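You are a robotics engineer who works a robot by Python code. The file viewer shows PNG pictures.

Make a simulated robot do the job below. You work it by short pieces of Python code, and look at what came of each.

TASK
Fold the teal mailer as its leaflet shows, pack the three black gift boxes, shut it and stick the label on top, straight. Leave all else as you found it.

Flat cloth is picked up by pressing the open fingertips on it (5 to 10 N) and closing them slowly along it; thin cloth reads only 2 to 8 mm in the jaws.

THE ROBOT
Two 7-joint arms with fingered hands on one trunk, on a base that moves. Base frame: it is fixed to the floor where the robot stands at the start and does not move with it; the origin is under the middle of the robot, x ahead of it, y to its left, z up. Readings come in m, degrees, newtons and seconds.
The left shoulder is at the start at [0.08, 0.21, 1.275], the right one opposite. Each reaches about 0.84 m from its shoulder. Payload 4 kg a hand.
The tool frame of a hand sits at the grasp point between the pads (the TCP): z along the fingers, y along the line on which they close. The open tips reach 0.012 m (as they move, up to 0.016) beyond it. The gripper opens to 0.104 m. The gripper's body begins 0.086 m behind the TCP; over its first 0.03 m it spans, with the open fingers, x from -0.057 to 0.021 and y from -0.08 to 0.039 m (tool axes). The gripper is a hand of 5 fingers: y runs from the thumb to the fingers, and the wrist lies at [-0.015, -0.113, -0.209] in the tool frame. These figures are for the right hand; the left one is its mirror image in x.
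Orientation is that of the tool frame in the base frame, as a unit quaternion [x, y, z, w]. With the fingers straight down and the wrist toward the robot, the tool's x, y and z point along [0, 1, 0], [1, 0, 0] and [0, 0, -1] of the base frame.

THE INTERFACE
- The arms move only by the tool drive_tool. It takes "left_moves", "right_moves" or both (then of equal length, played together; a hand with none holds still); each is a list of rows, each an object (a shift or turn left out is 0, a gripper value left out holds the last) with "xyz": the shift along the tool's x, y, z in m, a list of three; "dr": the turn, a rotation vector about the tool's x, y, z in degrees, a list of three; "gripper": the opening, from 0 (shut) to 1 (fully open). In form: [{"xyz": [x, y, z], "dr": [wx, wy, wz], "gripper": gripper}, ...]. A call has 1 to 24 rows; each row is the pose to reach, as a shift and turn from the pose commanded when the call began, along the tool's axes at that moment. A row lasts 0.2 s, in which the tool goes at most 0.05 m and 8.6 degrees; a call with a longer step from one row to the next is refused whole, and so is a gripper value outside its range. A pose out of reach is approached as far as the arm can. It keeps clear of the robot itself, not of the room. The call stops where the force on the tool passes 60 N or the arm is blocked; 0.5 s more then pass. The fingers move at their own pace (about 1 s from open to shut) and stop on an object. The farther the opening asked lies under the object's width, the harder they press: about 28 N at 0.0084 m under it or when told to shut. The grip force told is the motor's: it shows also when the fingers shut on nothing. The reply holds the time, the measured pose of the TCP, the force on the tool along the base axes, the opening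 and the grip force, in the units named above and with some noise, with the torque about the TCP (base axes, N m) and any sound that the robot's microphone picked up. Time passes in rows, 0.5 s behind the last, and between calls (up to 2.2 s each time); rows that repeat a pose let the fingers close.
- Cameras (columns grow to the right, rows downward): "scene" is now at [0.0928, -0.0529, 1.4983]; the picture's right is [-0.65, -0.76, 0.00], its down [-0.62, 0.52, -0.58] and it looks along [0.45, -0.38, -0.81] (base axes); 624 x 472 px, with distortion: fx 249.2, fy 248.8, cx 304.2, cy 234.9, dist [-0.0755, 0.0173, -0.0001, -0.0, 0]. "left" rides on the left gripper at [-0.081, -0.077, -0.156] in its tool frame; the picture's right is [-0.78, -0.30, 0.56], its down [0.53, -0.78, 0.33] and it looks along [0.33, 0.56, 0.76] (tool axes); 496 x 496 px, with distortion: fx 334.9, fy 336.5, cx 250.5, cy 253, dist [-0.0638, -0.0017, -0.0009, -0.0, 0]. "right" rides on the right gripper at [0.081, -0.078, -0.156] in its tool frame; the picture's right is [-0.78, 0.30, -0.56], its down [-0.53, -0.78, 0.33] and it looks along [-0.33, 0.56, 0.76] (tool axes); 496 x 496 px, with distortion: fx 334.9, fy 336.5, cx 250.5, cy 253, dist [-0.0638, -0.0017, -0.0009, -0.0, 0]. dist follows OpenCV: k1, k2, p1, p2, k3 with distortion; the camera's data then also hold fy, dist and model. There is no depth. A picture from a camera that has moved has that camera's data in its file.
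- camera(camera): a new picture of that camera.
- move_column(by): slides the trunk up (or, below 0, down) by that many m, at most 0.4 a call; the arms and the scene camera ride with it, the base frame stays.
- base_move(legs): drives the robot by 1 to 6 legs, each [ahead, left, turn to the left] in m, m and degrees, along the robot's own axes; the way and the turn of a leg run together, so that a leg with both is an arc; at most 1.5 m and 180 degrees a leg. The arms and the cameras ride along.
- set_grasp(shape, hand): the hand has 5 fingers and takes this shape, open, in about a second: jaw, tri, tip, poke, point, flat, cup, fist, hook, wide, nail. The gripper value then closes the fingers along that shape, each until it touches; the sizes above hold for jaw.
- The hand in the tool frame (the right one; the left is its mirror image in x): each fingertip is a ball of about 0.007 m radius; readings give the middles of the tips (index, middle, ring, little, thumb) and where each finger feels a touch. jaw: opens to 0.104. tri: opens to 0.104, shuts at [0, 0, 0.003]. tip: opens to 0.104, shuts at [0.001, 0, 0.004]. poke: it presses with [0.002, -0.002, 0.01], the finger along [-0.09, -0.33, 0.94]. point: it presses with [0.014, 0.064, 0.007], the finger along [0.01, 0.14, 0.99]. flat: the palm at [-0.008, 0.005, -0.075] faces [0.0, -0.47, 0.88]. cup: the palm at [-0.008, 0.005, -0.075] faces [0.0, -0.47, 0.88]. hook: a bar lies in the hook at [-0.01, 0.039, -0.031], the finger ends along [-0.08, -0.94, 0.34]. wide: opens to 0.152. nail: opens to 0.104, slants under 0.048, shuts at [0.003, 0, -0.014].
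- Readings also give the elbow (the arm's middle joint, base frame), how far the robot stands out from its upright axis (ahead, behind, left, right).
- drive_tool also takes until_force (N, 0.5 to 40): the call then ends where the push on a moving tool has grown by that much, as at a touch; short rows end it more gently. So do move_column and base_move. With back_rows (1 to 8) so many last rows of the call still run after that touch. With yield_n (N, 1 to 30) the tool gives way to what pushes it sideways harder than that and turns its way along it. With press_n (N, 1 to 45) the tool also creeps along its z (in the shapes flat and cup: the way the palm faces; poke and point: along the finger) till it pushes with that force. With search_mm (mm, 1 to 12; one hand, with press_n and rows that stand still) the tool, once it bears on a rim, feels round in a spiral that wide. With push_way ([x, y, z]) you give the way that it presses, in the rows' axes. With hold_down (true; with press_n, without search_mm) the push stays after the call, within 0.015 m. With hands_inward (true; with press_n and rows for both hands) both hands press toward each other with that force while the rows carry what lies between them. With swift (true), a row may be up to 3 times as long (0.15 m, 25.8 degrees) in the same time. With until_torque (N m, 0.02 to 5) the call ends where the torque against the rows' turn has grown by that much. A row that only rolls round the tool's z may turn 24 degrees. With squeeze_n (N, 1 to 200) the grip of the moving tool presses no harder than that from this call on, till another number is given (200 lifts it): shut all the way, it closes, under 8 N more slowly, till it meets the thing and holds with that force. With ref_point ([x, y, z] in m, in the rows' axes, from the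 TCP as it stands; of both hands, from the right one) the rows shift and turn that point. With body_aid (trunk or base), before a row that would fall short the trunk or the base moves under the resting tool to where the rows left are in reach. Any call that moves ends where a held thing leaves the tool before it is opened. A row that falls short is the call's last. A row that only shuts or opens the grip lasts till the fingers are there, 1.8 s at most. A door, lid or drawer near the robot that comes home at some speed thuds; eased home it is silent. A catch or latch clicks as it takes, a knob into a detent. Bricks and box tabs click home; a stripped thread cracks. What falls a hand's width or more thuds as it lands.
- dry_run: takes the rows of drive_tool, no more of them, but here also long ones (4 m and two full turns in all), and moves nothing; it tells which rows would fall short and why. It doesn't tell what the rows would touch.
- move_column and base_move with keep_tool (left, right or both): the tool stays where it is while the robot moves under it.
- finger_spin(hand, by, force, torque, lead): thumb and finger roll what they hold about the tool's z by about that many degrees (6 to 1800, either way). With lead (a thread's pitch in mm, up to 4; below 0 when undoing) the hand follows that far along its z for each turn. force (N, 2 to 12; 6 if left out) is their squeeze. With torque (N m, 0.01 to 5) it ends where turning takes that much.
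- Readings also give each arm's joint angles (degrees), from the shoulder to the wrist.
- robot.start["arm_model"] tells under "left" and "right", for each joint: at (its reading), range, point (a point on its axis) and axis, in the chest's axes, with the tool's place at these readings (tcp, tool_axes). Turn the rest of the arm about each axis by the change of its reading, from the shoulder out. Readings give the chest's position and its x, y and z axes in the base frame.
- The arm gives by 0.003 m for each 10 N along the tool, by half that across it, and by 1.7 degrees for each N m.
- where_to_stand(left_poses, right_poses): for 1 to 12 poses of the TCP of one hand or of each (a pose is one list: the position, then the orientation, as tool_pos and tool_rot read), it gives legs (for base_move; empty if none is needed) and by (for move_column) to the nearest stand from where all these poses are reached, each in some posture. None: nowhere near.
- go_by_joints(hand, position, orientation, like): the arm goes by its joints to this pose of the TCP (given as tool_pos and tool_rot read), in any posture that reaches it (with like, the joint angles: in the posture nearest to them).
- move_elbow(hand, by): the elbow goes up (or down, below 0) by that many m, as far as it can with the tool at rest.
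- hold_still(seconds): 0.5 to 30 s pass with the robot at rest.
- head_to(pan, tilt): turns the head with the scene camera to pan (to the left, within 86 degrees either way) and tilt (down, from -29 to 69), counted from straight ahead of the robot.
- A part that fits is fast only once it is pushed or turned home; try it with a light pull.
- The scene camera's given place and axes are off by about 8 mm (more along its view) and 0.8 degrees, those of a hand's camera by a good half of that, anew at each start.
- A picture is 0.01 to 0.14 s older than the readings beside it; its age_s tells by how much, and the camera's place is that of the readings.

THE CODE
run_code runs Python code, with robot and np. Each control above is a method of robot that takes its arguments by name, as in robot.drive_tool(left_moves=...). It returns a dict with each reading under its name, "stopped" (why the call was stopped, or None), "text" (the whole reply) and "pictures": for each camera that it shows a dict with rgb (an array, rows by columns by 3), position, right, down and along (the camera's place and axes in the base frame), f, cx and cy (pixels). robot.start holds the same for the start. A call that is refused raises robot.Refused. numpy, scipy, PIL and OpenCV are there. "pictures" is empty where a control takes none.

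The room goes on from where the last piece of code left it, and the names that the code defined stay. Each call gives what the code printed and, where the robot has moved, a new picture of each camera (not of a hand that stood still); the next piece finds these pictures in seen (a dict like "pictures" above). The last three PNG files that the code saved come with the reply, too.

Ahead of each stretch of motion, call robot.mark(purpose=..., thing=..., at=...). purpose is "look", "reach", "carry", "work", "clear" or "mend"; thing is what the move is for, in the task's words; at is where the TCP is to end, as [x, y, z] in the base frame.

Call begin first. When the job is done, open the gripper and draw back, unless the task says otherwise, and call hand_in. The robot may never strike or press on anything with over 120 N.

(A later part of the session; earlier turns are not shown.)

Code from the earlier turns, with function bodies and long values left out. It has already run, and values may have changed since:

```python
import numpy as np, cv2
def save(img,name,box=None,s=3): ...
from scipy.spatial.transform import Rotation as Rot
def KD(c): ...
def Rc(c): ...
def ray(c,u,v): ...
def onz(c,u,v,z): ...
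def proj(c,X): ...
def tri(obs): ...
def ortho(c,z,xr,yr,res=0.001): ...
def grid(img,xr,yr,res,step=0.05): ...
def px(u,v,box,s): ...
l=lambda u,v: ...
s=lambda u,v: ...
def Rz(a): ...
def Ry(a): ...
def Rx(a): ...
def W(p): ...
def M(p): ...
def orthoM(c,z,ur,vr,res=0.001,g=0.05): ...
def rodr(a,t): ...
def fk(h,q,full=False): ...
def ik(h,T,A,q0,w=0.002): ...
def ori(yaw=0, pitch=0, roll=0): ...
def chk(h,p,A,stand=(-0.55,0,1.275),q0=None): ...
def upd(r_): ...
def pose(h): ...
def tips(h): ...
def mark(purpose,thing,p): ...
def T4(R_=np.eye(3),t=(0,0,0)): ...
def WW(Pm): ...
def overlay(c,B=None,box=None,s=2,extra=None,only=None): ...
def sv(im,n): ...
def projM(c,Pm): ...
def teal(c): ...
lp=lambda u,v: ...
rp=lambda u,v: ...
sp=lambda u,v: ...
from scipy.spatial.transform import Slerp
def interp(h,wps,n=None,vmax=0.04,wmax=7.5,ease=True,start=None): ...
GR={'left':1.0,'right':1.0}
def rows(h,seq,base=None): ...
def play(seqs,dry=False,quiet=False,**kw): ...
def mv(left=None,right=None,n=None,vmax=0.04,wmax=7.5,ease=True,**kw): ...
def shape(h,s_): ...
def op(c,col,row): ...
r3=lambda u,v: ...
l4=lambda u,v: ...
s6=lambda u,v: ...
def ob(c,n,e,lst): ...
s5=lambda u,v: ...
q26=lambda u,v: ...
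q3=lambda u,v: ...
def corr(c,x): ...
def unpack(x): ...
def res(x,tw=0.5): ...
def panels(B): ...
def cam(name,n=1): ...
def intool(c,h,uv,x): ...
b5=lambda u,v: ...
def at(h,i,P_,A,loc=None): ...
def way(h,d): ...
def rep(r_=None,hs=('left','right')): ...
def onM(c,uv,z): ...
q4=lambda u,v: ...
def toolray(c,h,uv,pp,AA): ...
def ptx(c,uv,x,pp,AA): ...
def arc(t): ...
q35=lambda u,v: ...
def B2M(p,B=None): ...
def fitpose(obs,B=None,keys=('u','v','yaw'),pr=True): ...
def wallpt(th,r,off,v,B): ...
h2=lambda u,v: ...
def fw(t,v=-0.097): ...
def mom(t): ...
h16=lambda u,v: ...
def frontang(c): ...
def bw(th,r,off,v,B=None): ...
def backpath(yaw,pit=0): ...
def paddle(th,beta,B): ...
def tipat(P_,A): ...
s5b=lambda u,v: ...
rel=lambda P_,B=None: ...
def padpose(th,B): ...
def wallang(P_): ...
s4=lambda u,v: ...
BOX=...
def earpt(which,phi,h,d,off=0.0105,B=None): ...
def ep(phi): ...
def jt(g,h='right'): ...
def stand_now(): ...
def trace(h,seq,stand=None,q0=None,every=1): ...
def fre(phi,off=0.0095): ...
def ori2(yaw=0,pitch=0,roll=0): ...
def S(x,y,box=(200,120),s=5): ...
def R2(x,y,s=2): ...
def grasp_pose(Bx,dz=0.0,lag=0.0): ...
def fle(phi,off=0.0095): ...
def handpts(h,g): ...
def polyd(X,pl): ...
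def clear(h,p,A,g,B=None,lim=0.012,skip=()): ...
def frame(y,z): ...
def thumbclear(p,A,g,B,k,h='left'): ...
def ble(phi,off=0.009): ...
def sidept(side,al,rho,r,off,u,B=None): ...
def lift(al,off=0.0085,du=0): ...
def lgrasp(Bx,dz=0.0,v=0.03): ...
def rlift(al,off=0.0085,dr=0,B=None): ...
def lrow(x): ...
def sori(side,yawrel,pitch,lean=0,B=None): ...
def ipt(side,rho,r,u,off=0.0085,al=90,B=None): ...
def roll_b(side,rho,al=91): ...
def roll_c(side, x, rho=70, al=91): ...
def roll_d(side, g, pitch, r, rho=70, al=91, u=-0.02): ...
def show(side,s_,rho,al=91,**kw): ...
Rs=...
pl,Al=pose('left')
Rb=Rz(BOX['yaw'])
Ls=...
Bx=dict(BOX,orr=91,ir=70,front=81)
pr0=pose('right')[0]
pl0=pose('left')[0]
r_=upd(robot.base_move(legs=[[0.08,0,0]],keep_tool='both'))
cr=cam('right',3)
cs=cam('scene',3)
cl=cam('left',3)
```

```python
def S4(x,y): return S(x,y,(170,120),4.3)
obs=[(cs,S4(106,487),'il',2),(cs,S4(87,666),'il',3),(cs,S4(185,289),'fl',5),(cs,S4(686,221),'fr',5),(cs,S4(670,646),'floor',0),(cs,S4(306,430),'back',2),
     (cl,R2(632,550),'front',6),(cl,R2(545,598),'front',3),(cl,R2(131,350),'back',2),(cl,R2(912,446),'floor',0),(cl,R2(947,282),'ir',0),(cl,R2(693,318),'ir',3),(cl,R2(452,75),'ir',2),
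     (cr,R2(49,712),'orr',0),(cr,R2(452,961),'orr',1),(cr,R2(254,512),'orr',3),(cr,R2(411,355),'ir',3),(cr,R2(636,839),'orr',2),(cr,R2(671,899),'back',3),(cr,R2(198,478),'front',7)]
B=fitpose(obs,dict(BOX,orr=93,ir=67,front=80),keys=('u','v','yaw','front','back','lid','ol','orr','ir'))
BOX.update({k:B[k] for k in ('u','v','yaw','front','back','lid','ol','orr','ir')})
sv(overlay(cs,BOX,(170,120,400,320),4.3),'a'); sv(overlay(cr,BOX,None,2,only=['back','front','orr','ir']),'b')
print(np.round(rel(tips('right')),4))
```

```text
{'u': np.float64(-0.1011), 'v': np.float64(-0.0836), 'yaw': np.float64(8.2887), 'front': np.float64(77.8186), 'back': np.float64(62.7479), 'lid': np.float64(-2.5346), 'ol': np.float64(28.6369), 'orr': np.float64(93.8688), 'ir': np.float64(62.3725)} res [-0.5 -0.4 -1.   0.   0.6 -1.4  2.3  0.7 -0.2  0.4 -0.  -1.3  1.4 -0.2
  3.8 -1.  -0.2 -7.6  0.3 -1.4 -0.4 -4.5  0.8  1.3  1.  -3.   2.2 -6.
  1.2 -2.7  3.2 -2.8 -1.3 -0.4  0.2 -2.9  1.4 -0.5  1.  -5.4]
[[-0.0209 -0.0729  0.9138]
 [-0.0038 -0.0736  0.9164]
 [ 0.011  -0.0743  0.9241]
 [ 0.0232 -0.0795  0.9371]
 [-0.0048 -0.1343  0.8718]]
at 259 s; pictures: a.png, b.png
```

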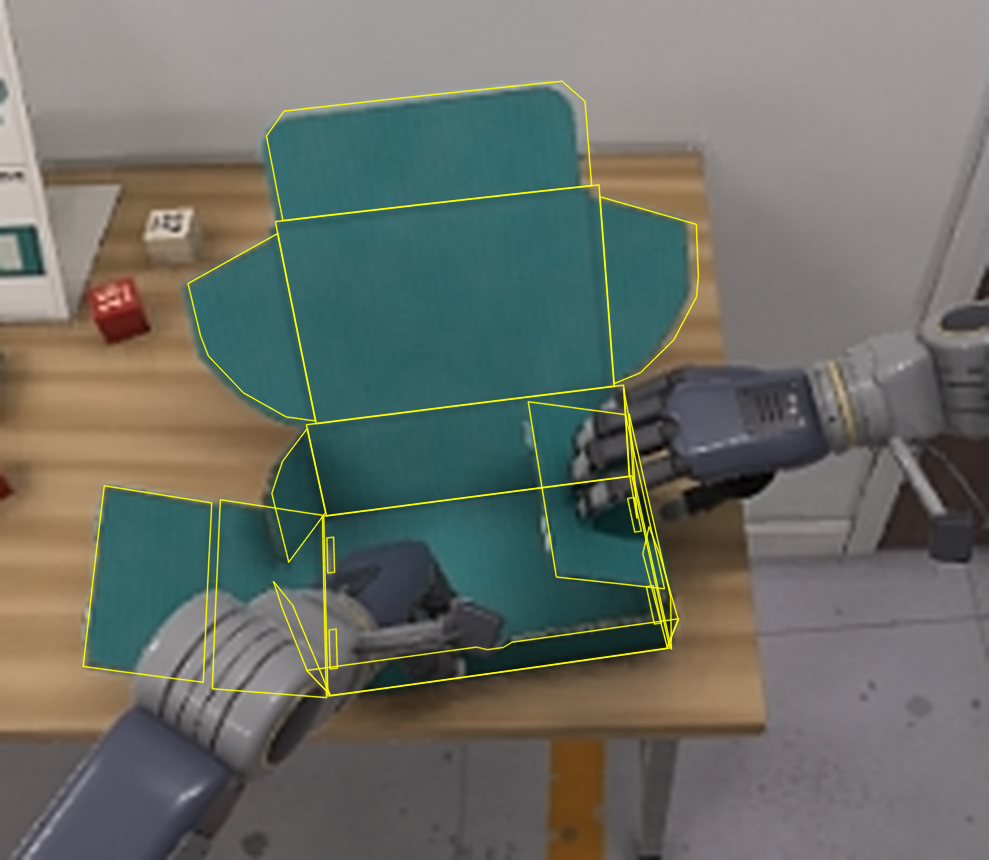

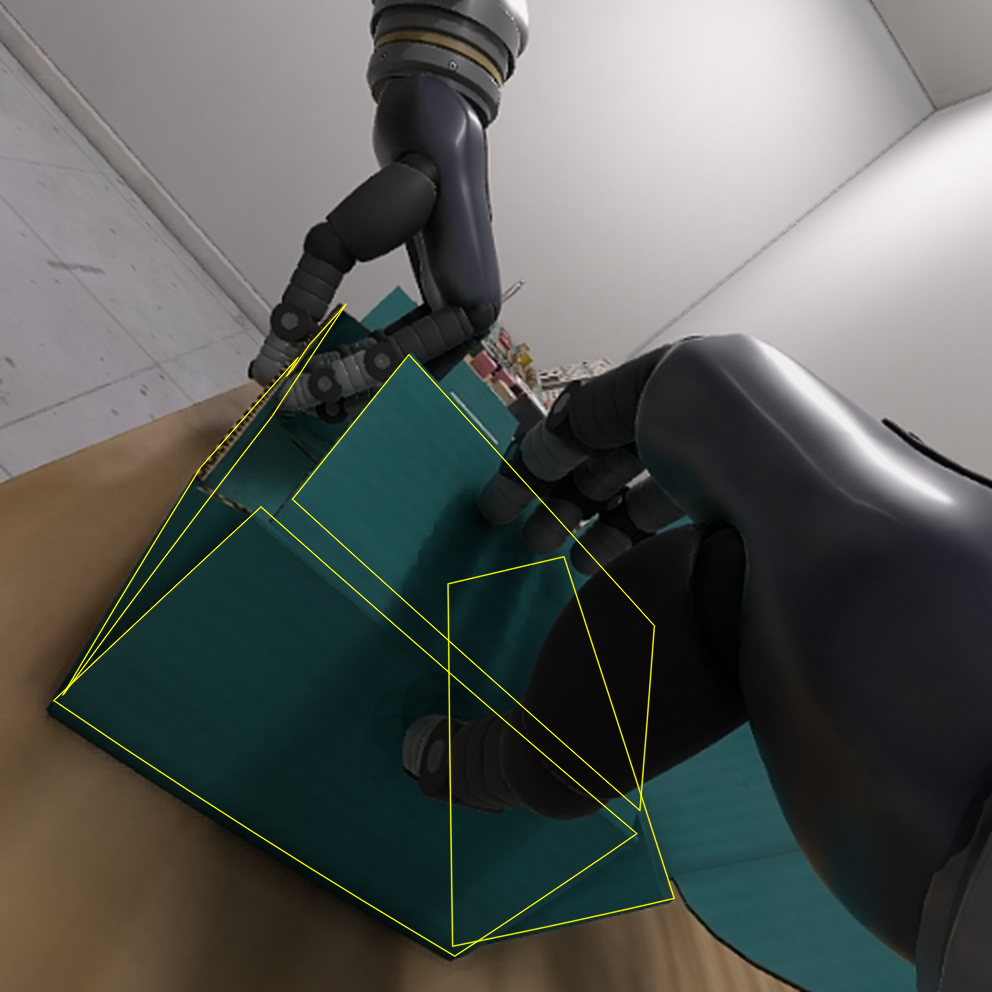

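```python
BOX.update(ebl=73,efl=74,ebr=100,efr=95)
def earpinch(th,phi,lean=32,h=0.047,d=0.052,B=None):
    B=BOX if B is None else B; Bx=dict(B,back=th,ebl=phi)
    t=np.radians(th); f=np.radians(phi); er=np.array([np.cos(t),0,np.sin(t)]); n=np.array([-np.sin(t),0,np.cos(t)]); ev=np.array([0,1,0.])
    e=np.cos(f)*ev+np.sin(f)*n; no=-np.cos(f)*n+np.sin(f)*ev
    l=np.radians(lean); A=Rz(B['yaw'])@frame(-no,-er*np.cos(l)-e*np.sin(l))
    return earpt('bl',phi,h,d,0.0,Bx),A,Bx
def roll_e(side,rho,r=None,pitch=None,al=91,xt=-0.0065,u=-0.015,off=0.006,lean=12):
    """index on the inner wall at roll rho, thumb ball xt outboard of the base crease"""
    h='right' if side=='r' else 'left'; sg=1 if side=='r' else -1
    r=np.interp(rho,[70,120,180],[0.053,0.052,0.044]) if r is None else r
    pitch=np.interp(rho,[70,90,120,150,180],[37,26,12,3,0]) if pitch is None else pitch
    A=sori(side,90,pitch,lean); I=ipt(side,rho,r,u,off,al)
    gs=np.linspace(0,1,201); xs=[0.1227+sg*rel(I+A@(jt(g,h)[4]-jt(g,h)[0]))[1] for g in gs]
    g=float(gs[np.argmin(np.abs(np.array(xs)-xt))])
    return (I-A@jt(g,h)[0],A,g)
pe,Ae_,Bx=earpinch(BOX['back'],73)
print(clear('left',pe,Ae_,0.36,dict(Bx,front=72),lim=0.02))
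for th,ph in ((70,80),(80,88),(91,93)):
    p,A,Bx=earpinch(th,ph); print(th,np.round(rel(p),3),clear('left',p,A,0.03,dict(Bx,front=72),lim=0.02))
pl,Al=pose('left'); sl=Slerp([0,1],Rot.from_matrix([Al,Ae_]))
L0=[(pl+[0,0,0.001],Al,0.25),(pl+[0,0,0.002],Al,0.36)]; GR['left']=0.36
Ls=L0+interp('left',[(pl+[-0.002,0.004,0.05],sl(0.1).as_matrix(),0.38),(pe-Ae_[:,2]*0.06+[-0.02,-0.01,0],sl(0.85).as_matrix(),0.38),(pe-Ae_[:,2]*0.035,Ae_,0.38),(pe,Ae_,0.36)],start=L0[-1][:2]); GR['left']=0.0
for p,A,g in Ls: print(np.round(rel(p),3),clear('left',p,A,g,dict(BOX,front=74)))
for rho in (70,78,90,105,120,135,150,165,178): show('r',roll_e('r',rho),rho,front=88,back=90,efr=90,ebr=90,lid=0)
play({'left':Ls},dry=True)
```

```text
{'ebl': ('mid_t', 17)}
70 [0.044 0.129 0.864] {'back': ('lit_t', 16), 'lid': ('lit_t', 16), 'ebl': ('mid_t', 0), 'fl': ('lit_t', 16)}
80 [0.033 0.121 0.858] {'back': ('lit_t', 15), 'lid': ('lit_t', 15), 'ebl': ('mid_t', 0), 'fl': ('lit_t', 15)}
91 [0.024 0.117 0.849] {'back': ('lit_t', 14), 'lid': ('lit_t', 14), 'efl': ('th', 7), 'ebl': ('mid_t', 0), 'fl': ('lit_t', 14)}
[-0.084  0.029  0.859] {'front': ('th_t', 2)}
[-0.084  0.029  0.86 ] {'front': ('th_t', 7)}
[-0.085  0.03   0.882] {'front': ('th_t', 6)}
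[-0.086  0.034  0.908] {}
[-0.083  0.039  0.912] {}
[-0.078  0.047  0.915] {}
[-0.07   0.056  0.918] {}
[-0.06   0.068  0.92 ] {}
[-0.049  0.08   0.922] {}
[-0.036  0.092  0.923] {}
[-0.023  0.104  0.924] {}
[-0.01   0.115  0.925] {}
[0.003 0.124 0.926] {}
[0.016 0.132 0.926] {}
[0.027 0.136 0.926] {}
[0.038 0.139 0.923] {}
[0.049 0.14  0.91 ] {}
[0.053 0.138 0.886] {}
[0.054 0.135 0.867] {}
70 idx (-0.015, 0.0532, 0.1062) th (-0.0, -0.0063, 0.0648) g 0.57 [-3, 0, 8, 25, 13] {'efr': ('th_t', 3), 'ebr': ('th_t', 3), 'orr': ('th_t', -1), 'ir': ('idx_t', -3)}
78 idx (-0.015, 0.0561, 0.099) th (-0.001, -0.0066, 0.0622) g 0.57 [-3, 0, 8, 25, 16] {'efr': ('th_t', 3), 'ebr': ('th_t', 3), 'orr': ('th_t', -1), 'ir': ('idx_t', -3)}
90 idx (-0.015, 0.0585, 0.0877) th (-0.003, -0.0063, 0.0591) g 0.55 [-3, 1, 8, 24, 18] {'efr': ('th_t', 2), 'ebr': ('th_t', 3), 'orr': ('th_t', -1), 'ir': ('idx_t', -3)}
105 idx (-0.015, 0.0583, 0.0733) th (-0.005, -0.0064, 0.0538) g 0.51 [-3, 0, 8, 23, 22] {'efr': ('th_t', 1), 'ebr': ('th_t', 4), 'orr': ('th_t', -1), 'ir': ('idx_t', -3)}
120 idx (-0.015, 0.0545, 0.0597) th (-0.007, -0.0067, 0.0492) g 0.46 [-3, 0, 7, 20, 26] {'efr': ('th_t', 1), 'ebr': ('th_t', 6), 'orr': ('th_t', -1), 'ir': ('idx_t', -3)}
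135 idx (-0.015, 0.0462, 0.0488) th (-0.008, -0.0065, 0.0442) g 0.36 [-3, 0, 5, 16, 27] {'efr': ('th_t', 1), 'ebr': ('th_t', 7), 'orr': ('th_t', -1), 'ir': ('idx_t', -3)}
150 idx (-0.015, 0.0359, 0.0407) th (-0.009, -0.0067, 0.0408) g 0.27 [-3, -1, 3, 11, 23] {'efr': ('th_t', 1), 'ebr': ('th_t', 8), 'orr': ('th_t', -1), 'ir': ('idx_t', -3)}
165 idx (-0.015, 0.0245, 0.0358) th (-0.009, -0.0067, 0.0372) g 0.15 [-3, -2, 1, 6, 15] {'efr': ('th_t', 1), 'ebr': ('th_t', 8), 'orr': ('th_t', -1), 'ir': ('idx_t', -3)}
178 idx (-0.015, 0.0143, 0.0341) th (-0.009, -0.0064, 0.0363) g 0.06 [-2, -2, -1, 1, 6] {'efr': ('th_t', 1), 'ebr': ('mid_t', 3), 'orr': ('th_t', -1), 'ir': ('idx_t', -2)}
DRY 19 every row is in reach
left fingertips at the last pose, as now bent (base frame): [[0.517, -0.315, 0.863], [0.533, -0.321, 0.867], [0.549, -0.326, 0.87], [0.562, -0.328, 0.883], [0.527, -0.306, 0.863]]
at 259 s; pictures: scene
```

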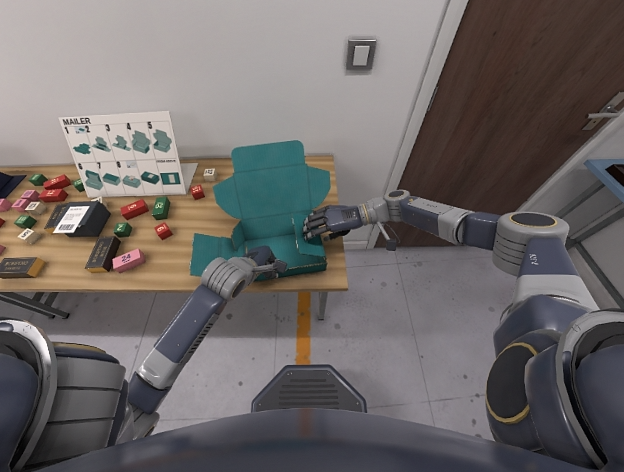

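```python
pr,Ar=pose('right'); t_=roll_e('r',76,al=92.5)
Rs=interp('right',[t_],n=3,ease=False); Rs=Rs+[Rs[-1]]*(len(Ls)+1-3)
L2=[(pl,Al,0.0)]+Ls
mark('reach','back-left ear of the mailer',pe)
r_=play({'left':L2,'right':Rs})
Bx=dict(BOX,ir=74,front=74)
cr=cam('right',2); cl=cam('left',2); cs=cam('scene',2)
sv(overlay(cs,Bx,(170,120,400,320),4.3,only=['orr','ir','floor','front','ol','il','back']),'a')
sv(overlay(cr,Bx,None,1.6,only=['back','front','orr','ir']),'b')
sv(overlay(cl,Bx,None,1.6,only=['back','ebl','front','efl','floor','orr','ir']),'c')
print(np.round(rel(tips('right')),4)); print(np.round(rel(tips('left')),4))
```

```text
t 266.7 stopped: None
  > right_touch: [[0.0099, 0.0406, 0.0124], -, -, -, -]
  left p [-0.0694  0.0566  0.8678] z [ 0.09 -0.14 -0.99] y [-0.12 -0.98  0.13] F [-0.1 -0.1 -0.4] op 0.0379 gf 0.2 q [  34   46  -40   49   72  -92 -104]
  right p [-0.0946 -0.181   0.8863] z [ 0.09  0.58 -0.81] y [-0.23  0.8   0.55] F [0.5 0.3 3.5] op 0.0629 gf 0.0 q [  30   66 -113   50  -11   62   50]
[[-0.0172 -0.0633  0.902 ]
 [-0.0008 -0.0631  0.9063]
 [ 0.0151 -0.0657  0.9128]
 [ 0.0272 -0.0704  0.9271]
 [-0.0025 -0.1276  0.8624]]
[[0.04   0.1099 0.8669]
 [0.0553 0.1054 0.868 ]
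 [0.072  0.1009 0.8749]
 [0.0846 0.0974 0.8874]
 [0.059  0.1597 0.8616]]
at 267 s; pictures: scene, right, left, a.png, b.png, c.png
```

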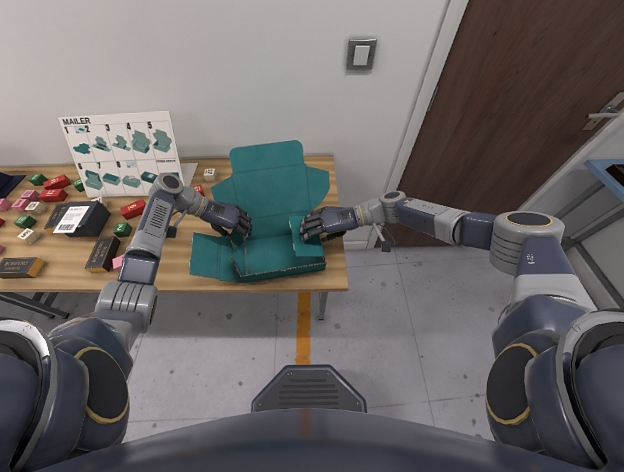

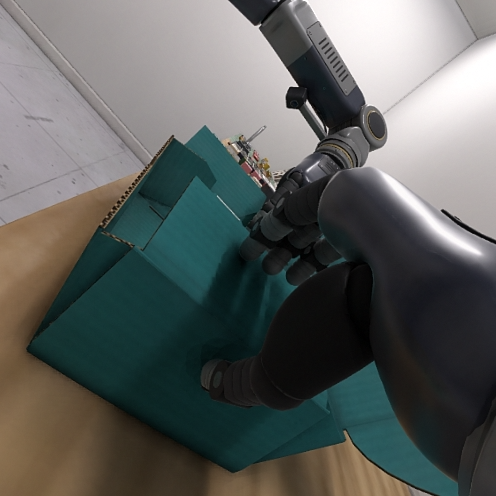

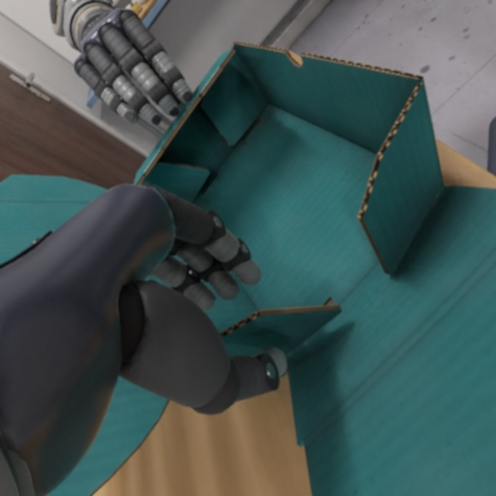

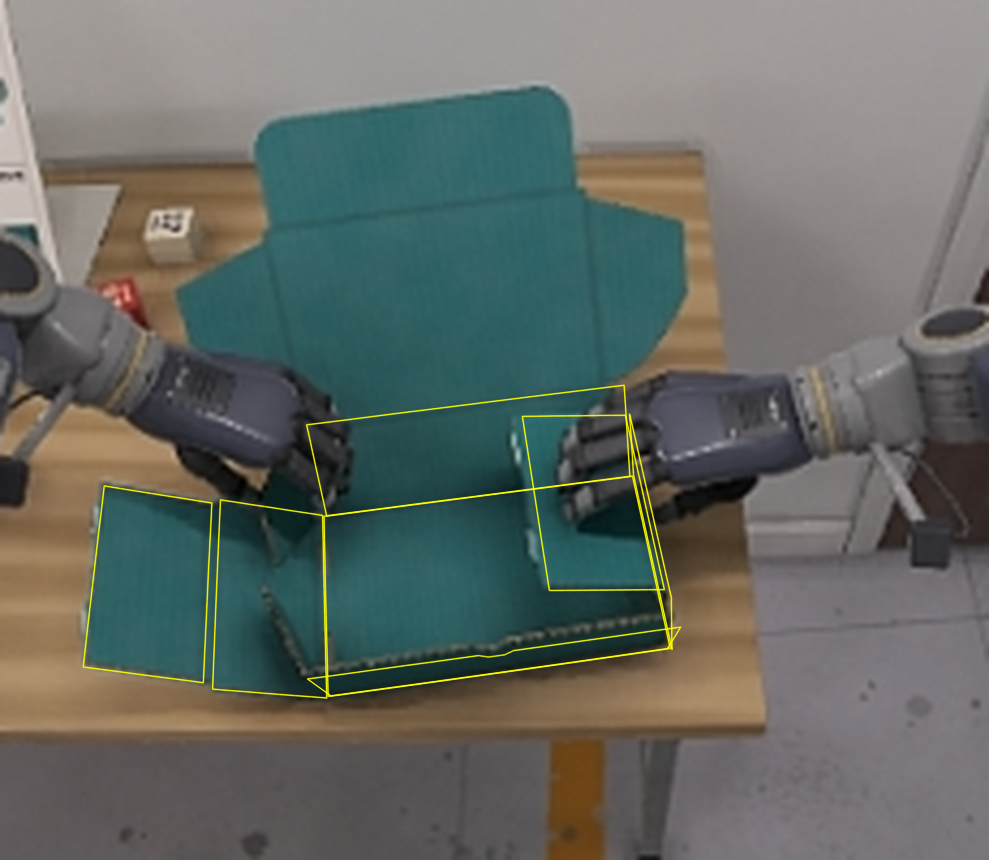

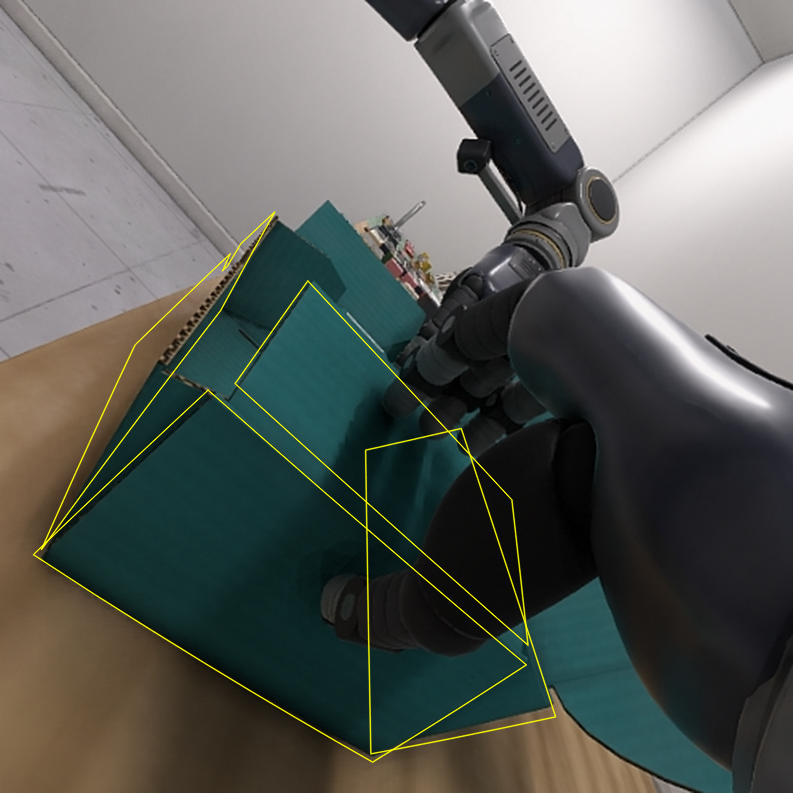

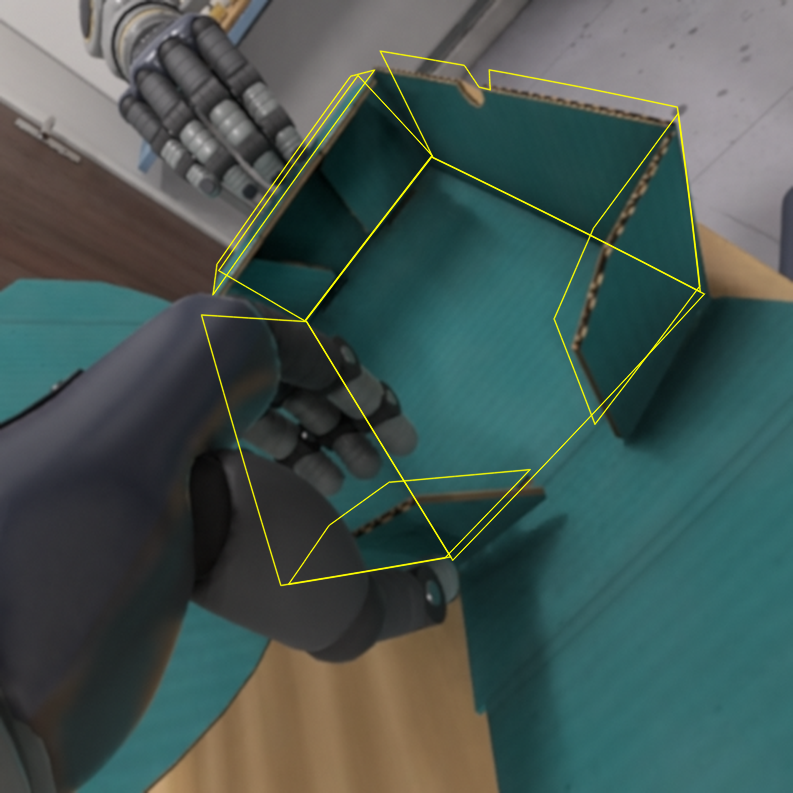

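```python
BOX.update(v=BOX['v']+0.003,front=79)
p,A,_=earpinch(BOX['back'],71)
mark('reach','back-left ear of the mailer',p)
r_=play({'left':[(p,A,0.2),(p,A,0.0)]},squeeze_n=20)
Ls=[earpinch(th,ph)[:2]+(None,) for th,ph in ((64.5,75),(68,81),(73,87),(78,91),(83,93),(87,94),(89.5,94))]
mark('work','back wall of the mailer',Ls[-1][0])
r_=play({'left':Ls}); rep(None,('right',))
Bx=dict(BOX,ir=74,back=89.5,ebl=94,ebr=92)
cr=cam('right',2); cl=cam('left',2); cs=cam('scene',2)
sv(overlay(cs,Bx,(170,120,400,320),4.3,only=['orr','ir','floor','front','ol','il','back']),'a')
sv(overlay(cr,Bx,None,1.6,only=['back','front','orr','ir']),'b')
sv(overlay(cl,Bx,None,1.6,only=['back','ebl','front','efl','floor','orr','ir']),'c')
print(np.round(rel(tips('right')),4)); print(np.round(rel(tips('left')),4))
```

```text
t 269.0 stopped: None
  > left_touch: [[-0.0036, 0.0008, 0.005], [0.0099, -0.0012, 0.0031], [0.0279, -0.0028, 0.0004], -, [-0.0001, -0.003, 0.0032]]
  left p [-0.0664  0.0614  0.8652] z [ 0.08 -0.17 -0.98] y [-0.15 -0.98  0.15] F [-0.  -1.   0.9] op 0.0001 gf 19.6 q [  33   48  -39   44   74  -93 -107]
t 270.8 stopped: None
  > left_touch: [[-0.0074, 0.0003, 0.0037], [0.0096, -0.0017, 0.0027], [0.0262, -0.0044, -0.0009], -, [-0.0014, -0.004, 0.0036]]
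  left p [-0.0914  0.0388  0.8522] z [ 0.51  0.11 -0.85] y [ 0.22 -0.98 -0.  ] F [-0.2  2.   3. ] op 0.0001 gf 20.0 q [ 50  12 -44  90  45 -68 -99]
  right p [-0.0937 -0.1815  0.8863] z [ 0.09  0.58 -0.81] y [-0.23  0.8   0.55] F [ 0.  -1.6  2.3] op 0.0615 gf 0.1 q [  30   66 -113   50  -11   62   50]
[[-0.0165 -0.0677  0.902 ]
 [-0.0004 -0.0666  0.9062]
 [ 0.0154 -0.0692  0.9128]
 [ 0.0275 -0.0739  0.927 ]
 [-0.0021 -0.1312  0.8625]]
[[0.0229 0.1123 0.8455]
 [0.0387 0.115  0.8542]
 [0.0496 0.1174 0.8678]
 [0.0568 0.1173 0.8853]
 [0.0264 0.1249 0.8499]]
at 271 s; pictures: scene, left, a.png, b.png, c.png
```

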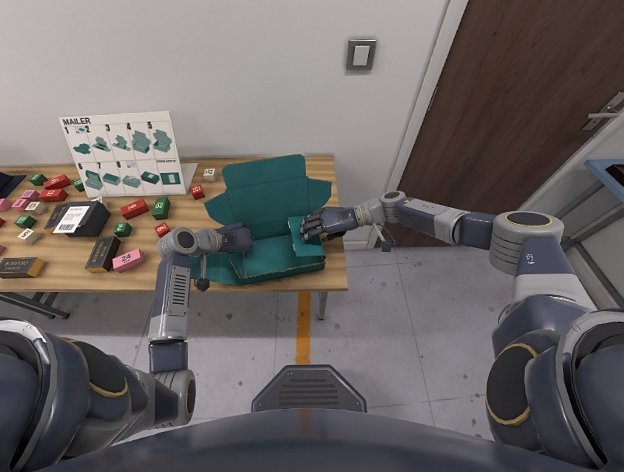

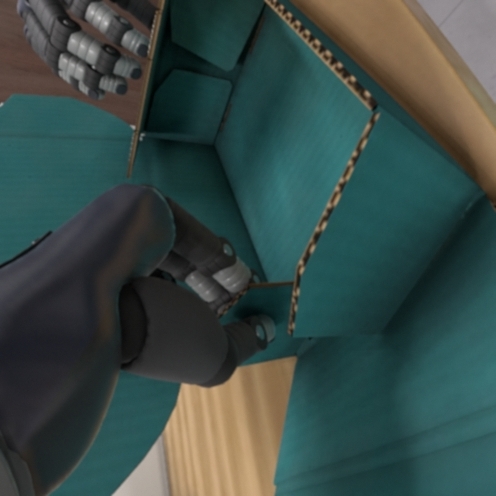

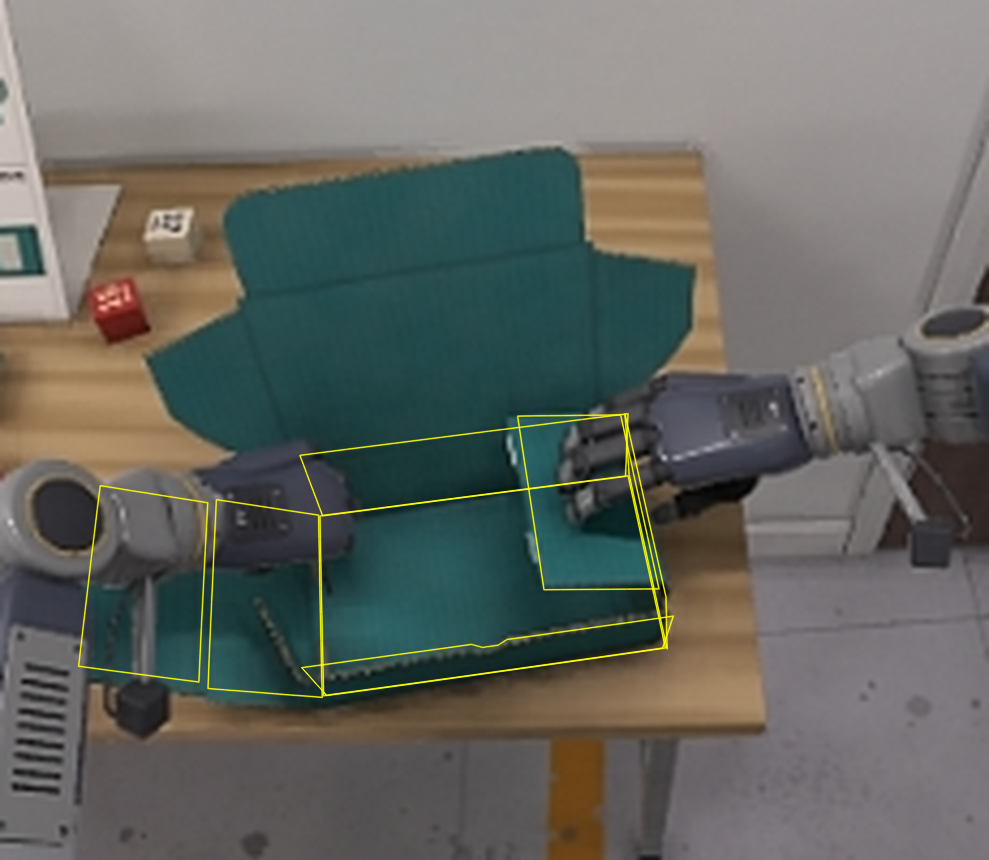

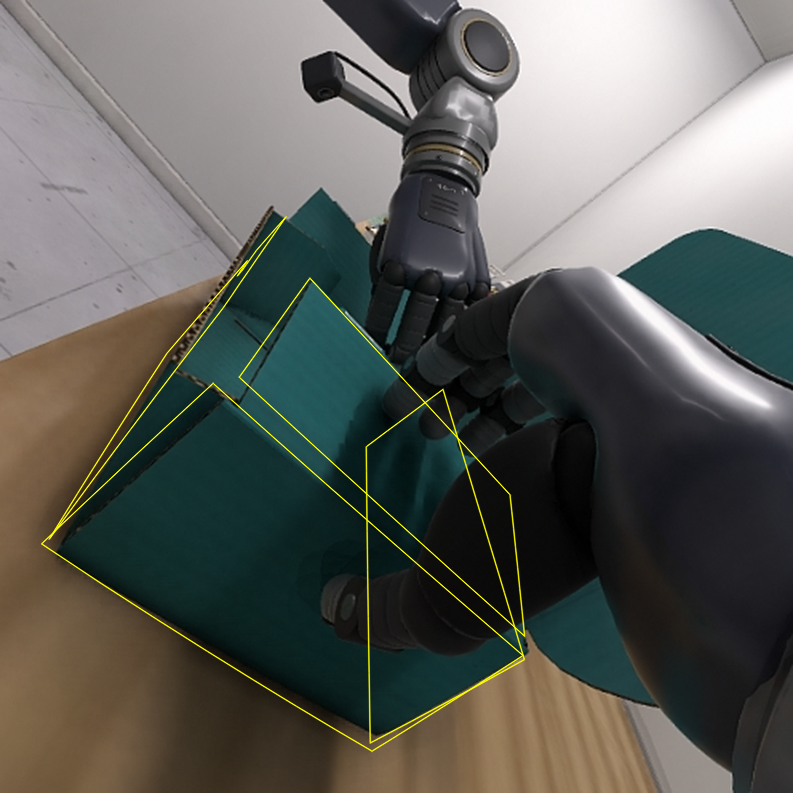

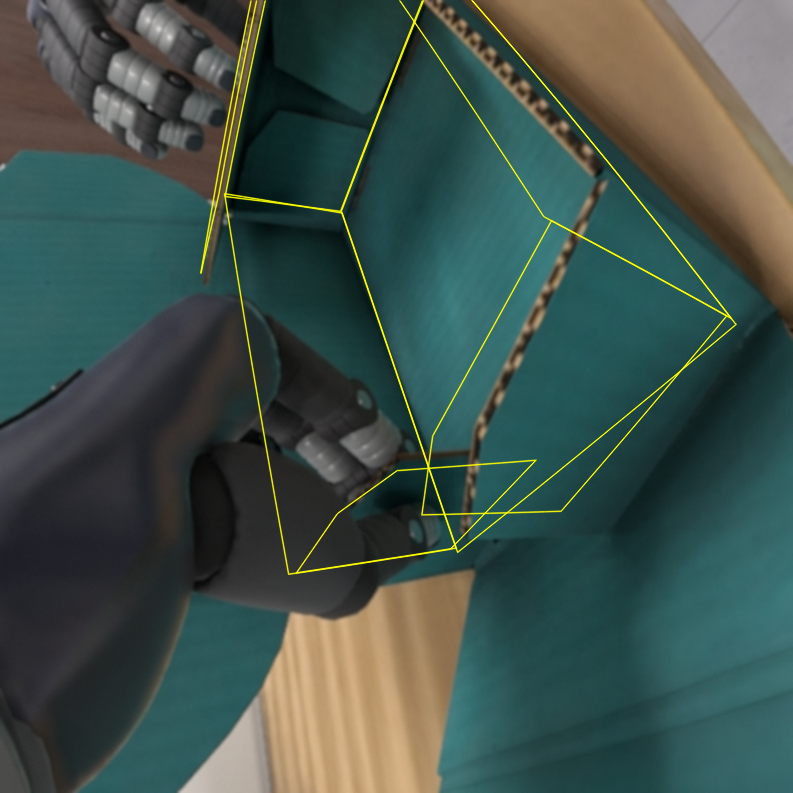

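```python
cr=cam('right',3); cs=cam('scene',3); cl=cam('left',3)
sv(overlay(cs,None,(170,120,400,320),4.3),'a'); sv(overlay(cr,None,None,2),'b'); sv(overlay(cl,None,None,2),'c')
```

```text
at 271 s; pictures: a.png, b.png, c.png
```

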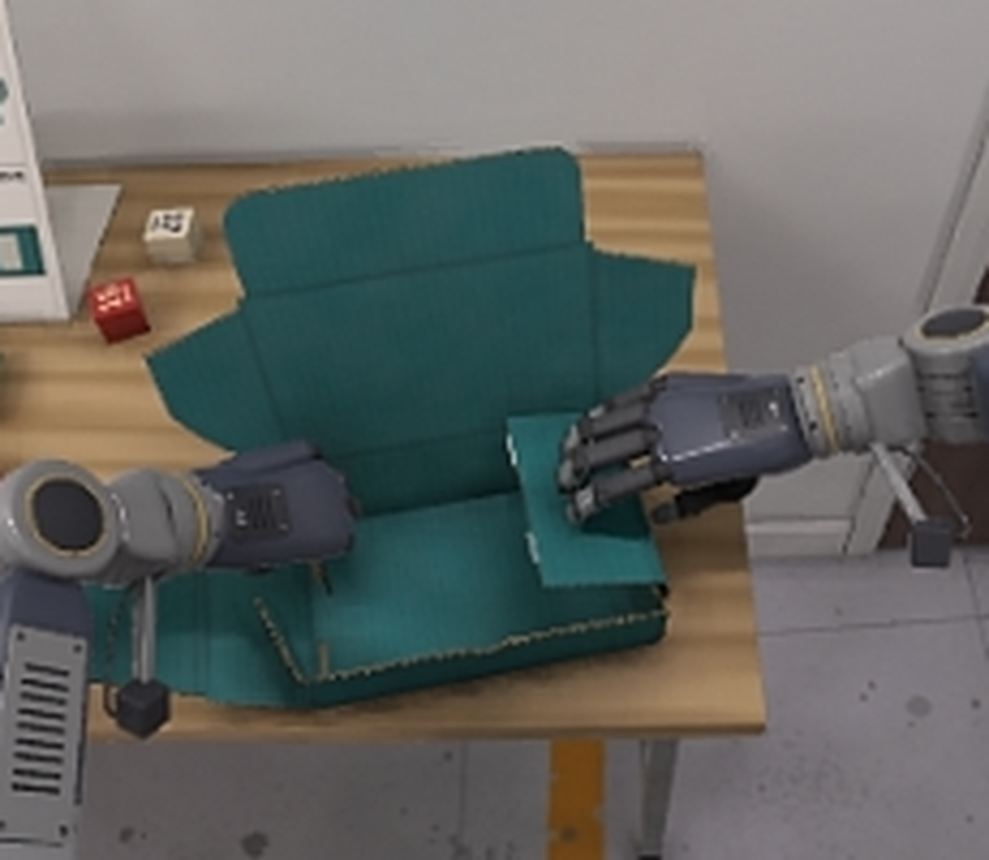

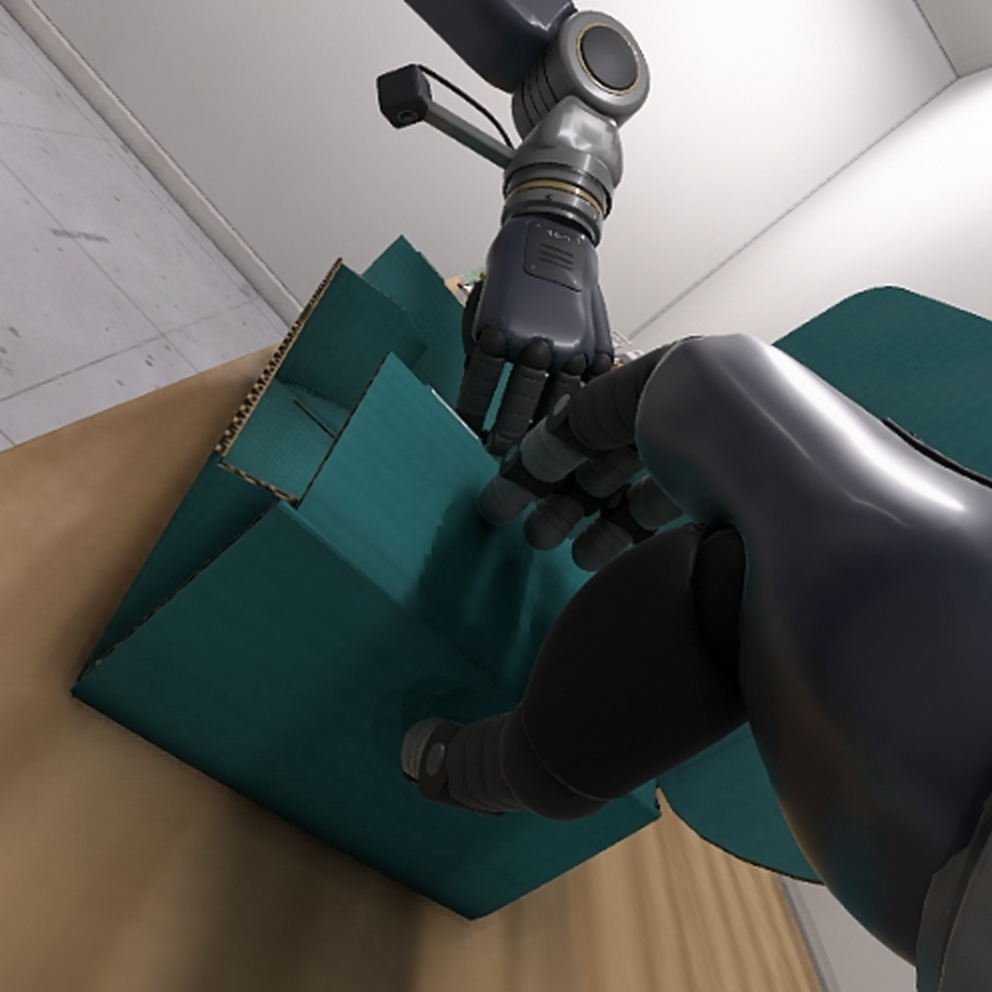

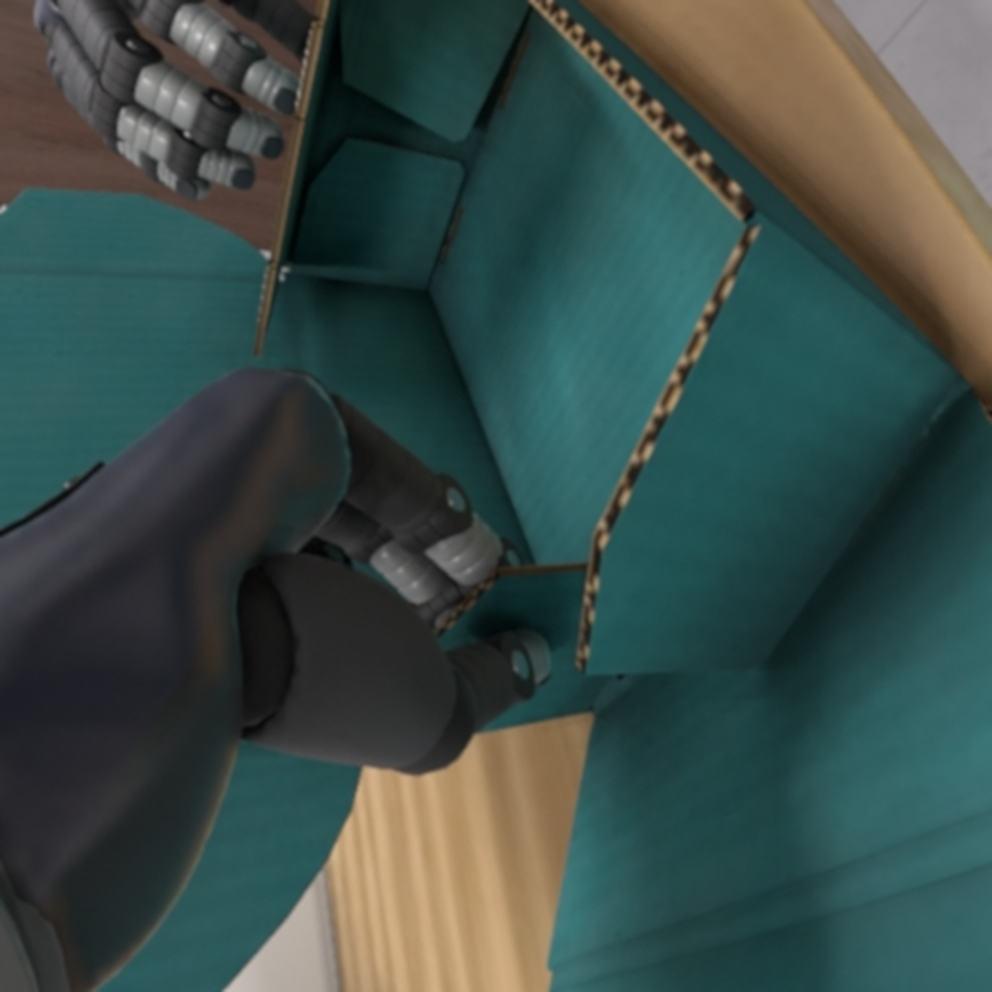

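```python
obs=[(cs,S4(146,358),'fl',5),(cs,S4(695,267),'fr',5),(cs,S4(662,640),'floor',0),(cs,S4(322,661),'slot2','c'),(cs,S4(305,684),'front',2),(cs,S4(541,584),'ir',3),(cs,S4(506,418),'ir',2),
     (cl,R2(431,290),'floor',1),(cl,R2(752,216),'front',2),(cl,R2(582,666),'efl',2),(cl,R2(258,354),'ir',2),(cl,R2(465,165),'ebr',1),(cl,R2(466,143),'efr',1),(cl,R2(341,83),'efr',2),
     (cr,R2(73,692),'orr',0),(cr,R2(476,919),'orr',1),(cr,R2(278,503),'orr',3),(cr,R2(390,352),'ir',3),(cr,R2(655,814),'orr',2),(cr,R2(220,454),'front',7),(cr,R2(340,259),'front',2),(cr,R2(402,235),'il',3)]
B=fitpose(obs,dict(BOX,orr=93,ir=72,front=78,back=87,ebr=92,efr=95),keys=('u','v','yaw','front','back','lid','ol','orr','ir','efl','ebr','efr'))
BOX.update({k:B[k] for k in ('u','v','yaw','front','back','lid','ol','orr','ir','efl','ebr','efr')}); BOX['ebl']=95
sv(overlay(cl,BOX,None,2,only=['back','front','orr','ir','ebr','efr','efl','floor']),'a'); sv(overlay(cr,BOX,None,2,only=['back','front','orr','ir']),'b')
print(np.round(rel(tips('right')),4)); print(np.round(rel(tips('left')),4))
```

```text
{'u': np.float64(-0.1032), 'v': np.float64(-0.075), 'yaw': np.float64(11.5637), 'front': np.float64(77.42), 'back': np.float64(86.9852), 'lid': np.float64(-3.1729), 'ol': np.float64(33.1087), 'orr': np.float64(90.5499), 'ir': np.float64(77.9745), 'efl': np.float64(68.279), 'ebr': np.float64(96.1223), 'efr': np.float64(109.6904)} res [ -0.   -0.3   0.9   0.   -0.2   0.1   0.5  -0.6  -0.9  -0.5   1.5   0.8
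   0.8  -0.5  -1.9  -3.1 -10.9  -5.3  -3.8   1.3  -2.6  -0.7   0.   -0.
  -0.7   0.4   1.4  -2.9   1.   -1.8  -0.8  -1.8   2.8  -0.3  -1.2   0.8
   1.7  -1.6   0.7  -0.4   1.3  -1.5  -0.5  -0.6]
[[-0.0195 -0.0726  0.902 ]
 [-0.0033 -0.0724  0.9062]
 [ 0.0124 -0.0759  0.9128]
 [ 0.0242 -0.0813  0.927 ]
 [-0.0087 -0.1368  0.8625]]
[[0.0302 0.1049 0.8455]
 [0.0462 0.1067 0.8542]
 [0.0571 0.1085 0.8678]
 [0.0643 0.108  0.8853]
 [0.0344 0.1172 0.8499]]
at 271 s; pictures: a.png, b.png
```

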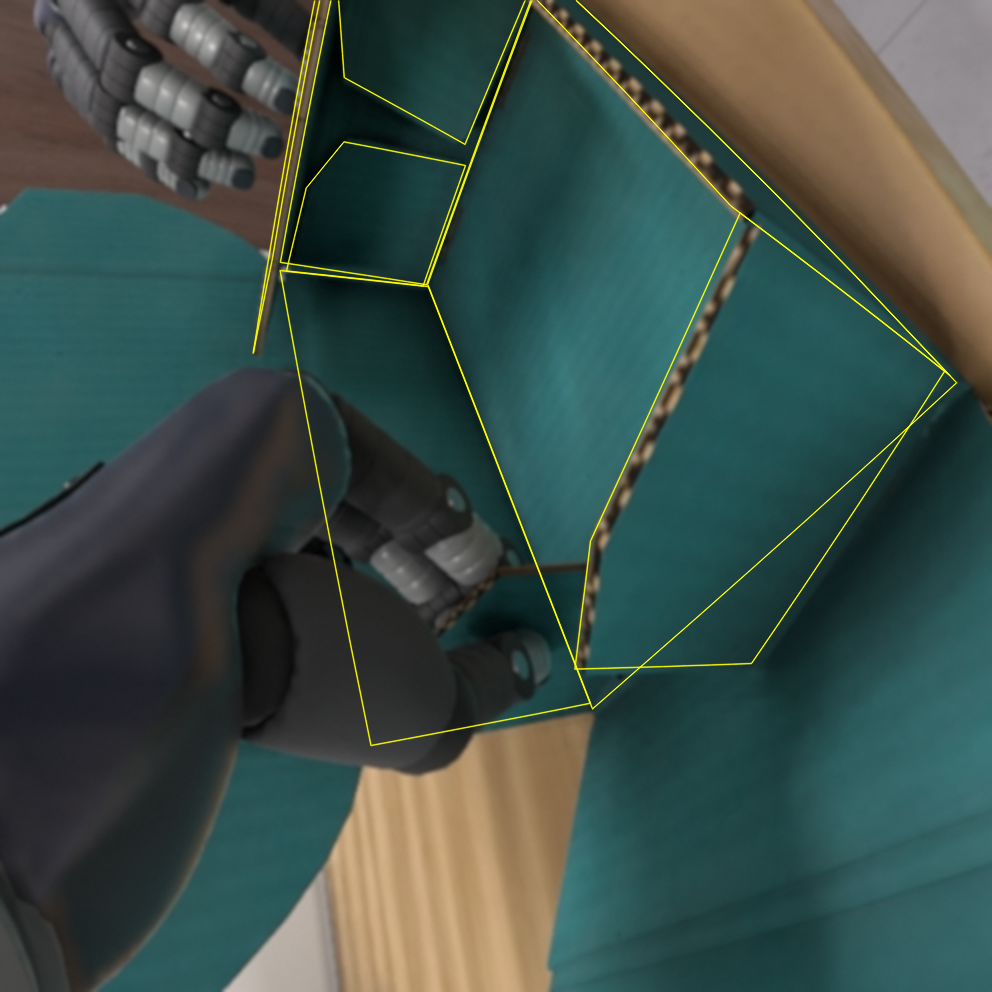

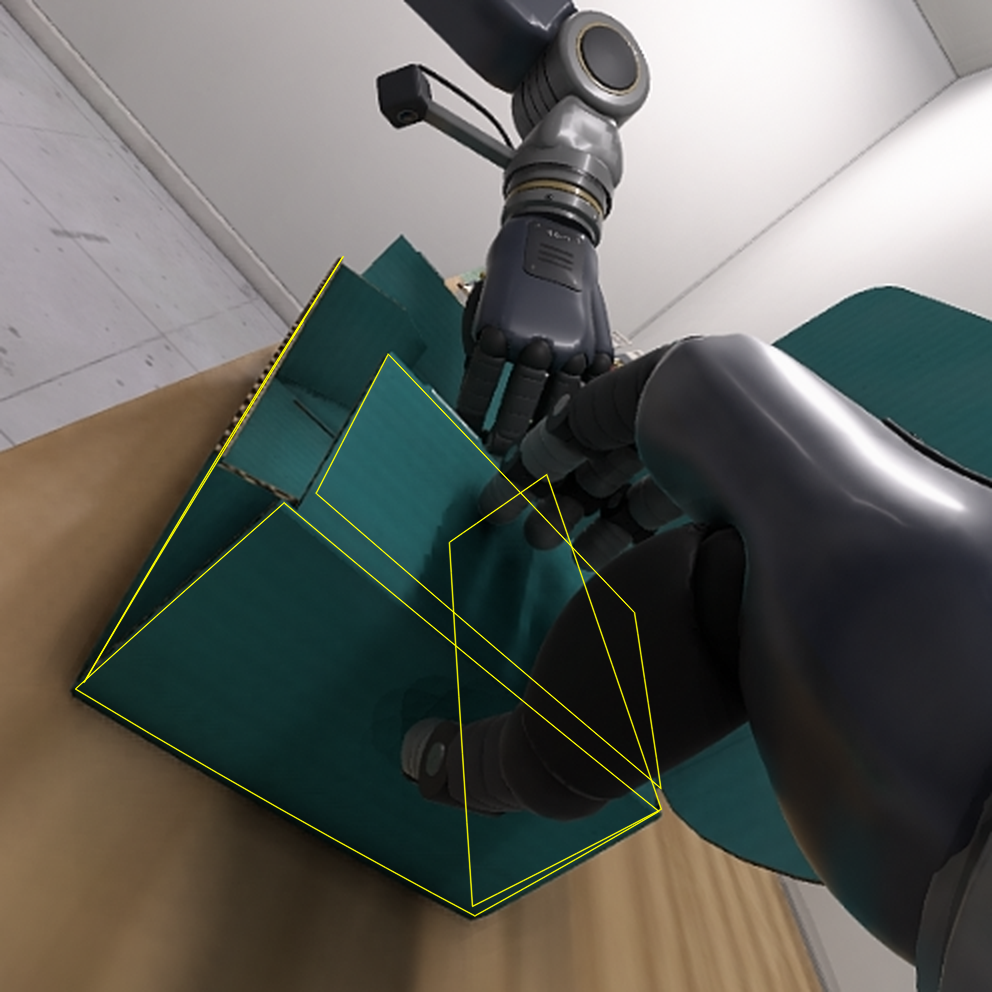

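```python
pl,Al=pose('left')
mark('work','back-left ear of the mailer',pl-[0,0,0.004])
r_=play({'left':[(pl-[0,0,0.002],Al,None)]*4},press_n=9,push_way=way('left',[0,0,-1]),hold_down=True)
Rs=[roll_e('r',x,al=90.5,xt=xt) for x,xt in ((82,-0.011),(89,-0.009),(96,-0.008),(103,-0.007),(110,-0.007),(117,-0.007),(124,-0.007),(130,-0.007))]
mark('work','right inner wall of the mailer',Rs[-1][0])
r_=play({'right':Rs}); rep(None,('left',))
Bx=dict(BOX,ir=128,back=90)
cr=cam('right',2); cl=cam('left',2); cs=cam('scene',2)
sv(overlay(cs,Bx,(170,120,400,320),4.3,only=['orr','ir','floor','front','ol','il','back']),'a')
sv(overlay(cr,Bx,None,1.6,only=['back','front','orr','ir']),'b')
sv(overlay(cl,Bx,None,1.6,only=['back','front','floor','orr','ir']),'c')
print(np.round(rel(tips('right')),4))
```

```text
t 272.0 stopped: None
  > left_touch: [[-0.0066, 0.001, 0.0036], [0.0096, -0.0026, 0.0031], [0.0262, -0.0045, -0.0008], -, [0.0005, -0.0028, 0.0026]]
  left p [-0.0925  0.0388  0.8494] z [ 0.51  0.12 -0.85] y [ 0.22 -0.98 -0.  ] F [-3.9 -0.8  8.6] op 0.0001 gf 20.4 q [  51   12  -44   90   45  -67 -100]
t 274.2 stopped: None
  > right_touch: [[0.0079, 0.0371, 0.011], [-0.0074, 0.0293, 0.0101], -, -, [-0.0021, -0.0247, 0.0036]]
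  right p [-0.0913 -0.1733  0.8738] z [ 0.17  0.24 -0.96] y [-0.23  0.95  0.2 ] F [-2.5 -5.1 35.9] op 0.0493 gf 9.2 q [  24   78 -123   62  -18   40   65]
  left p [-0.0945  0.0395  0.8501] z [ 0.52  0.12 -0.85] y [ 0.22 -0.98 -0.  ] F [-0.4  2.2  8.7] op 0.0001 gf 20.0 q [  50   12  -44   89   45  -67 -100]
[[-0.0141 -0.0636  0.8773]
 [ 0.0027 -0.0679  0.8808]
 [ 0.0181 -0.0733  0.885 ]
 [ 0.0296 -0.0738  0.9004]
 [-0.004  -0.1267  0.8647]]
at 274 s; pictures: scene, right, a.png, b.png, c.png
```

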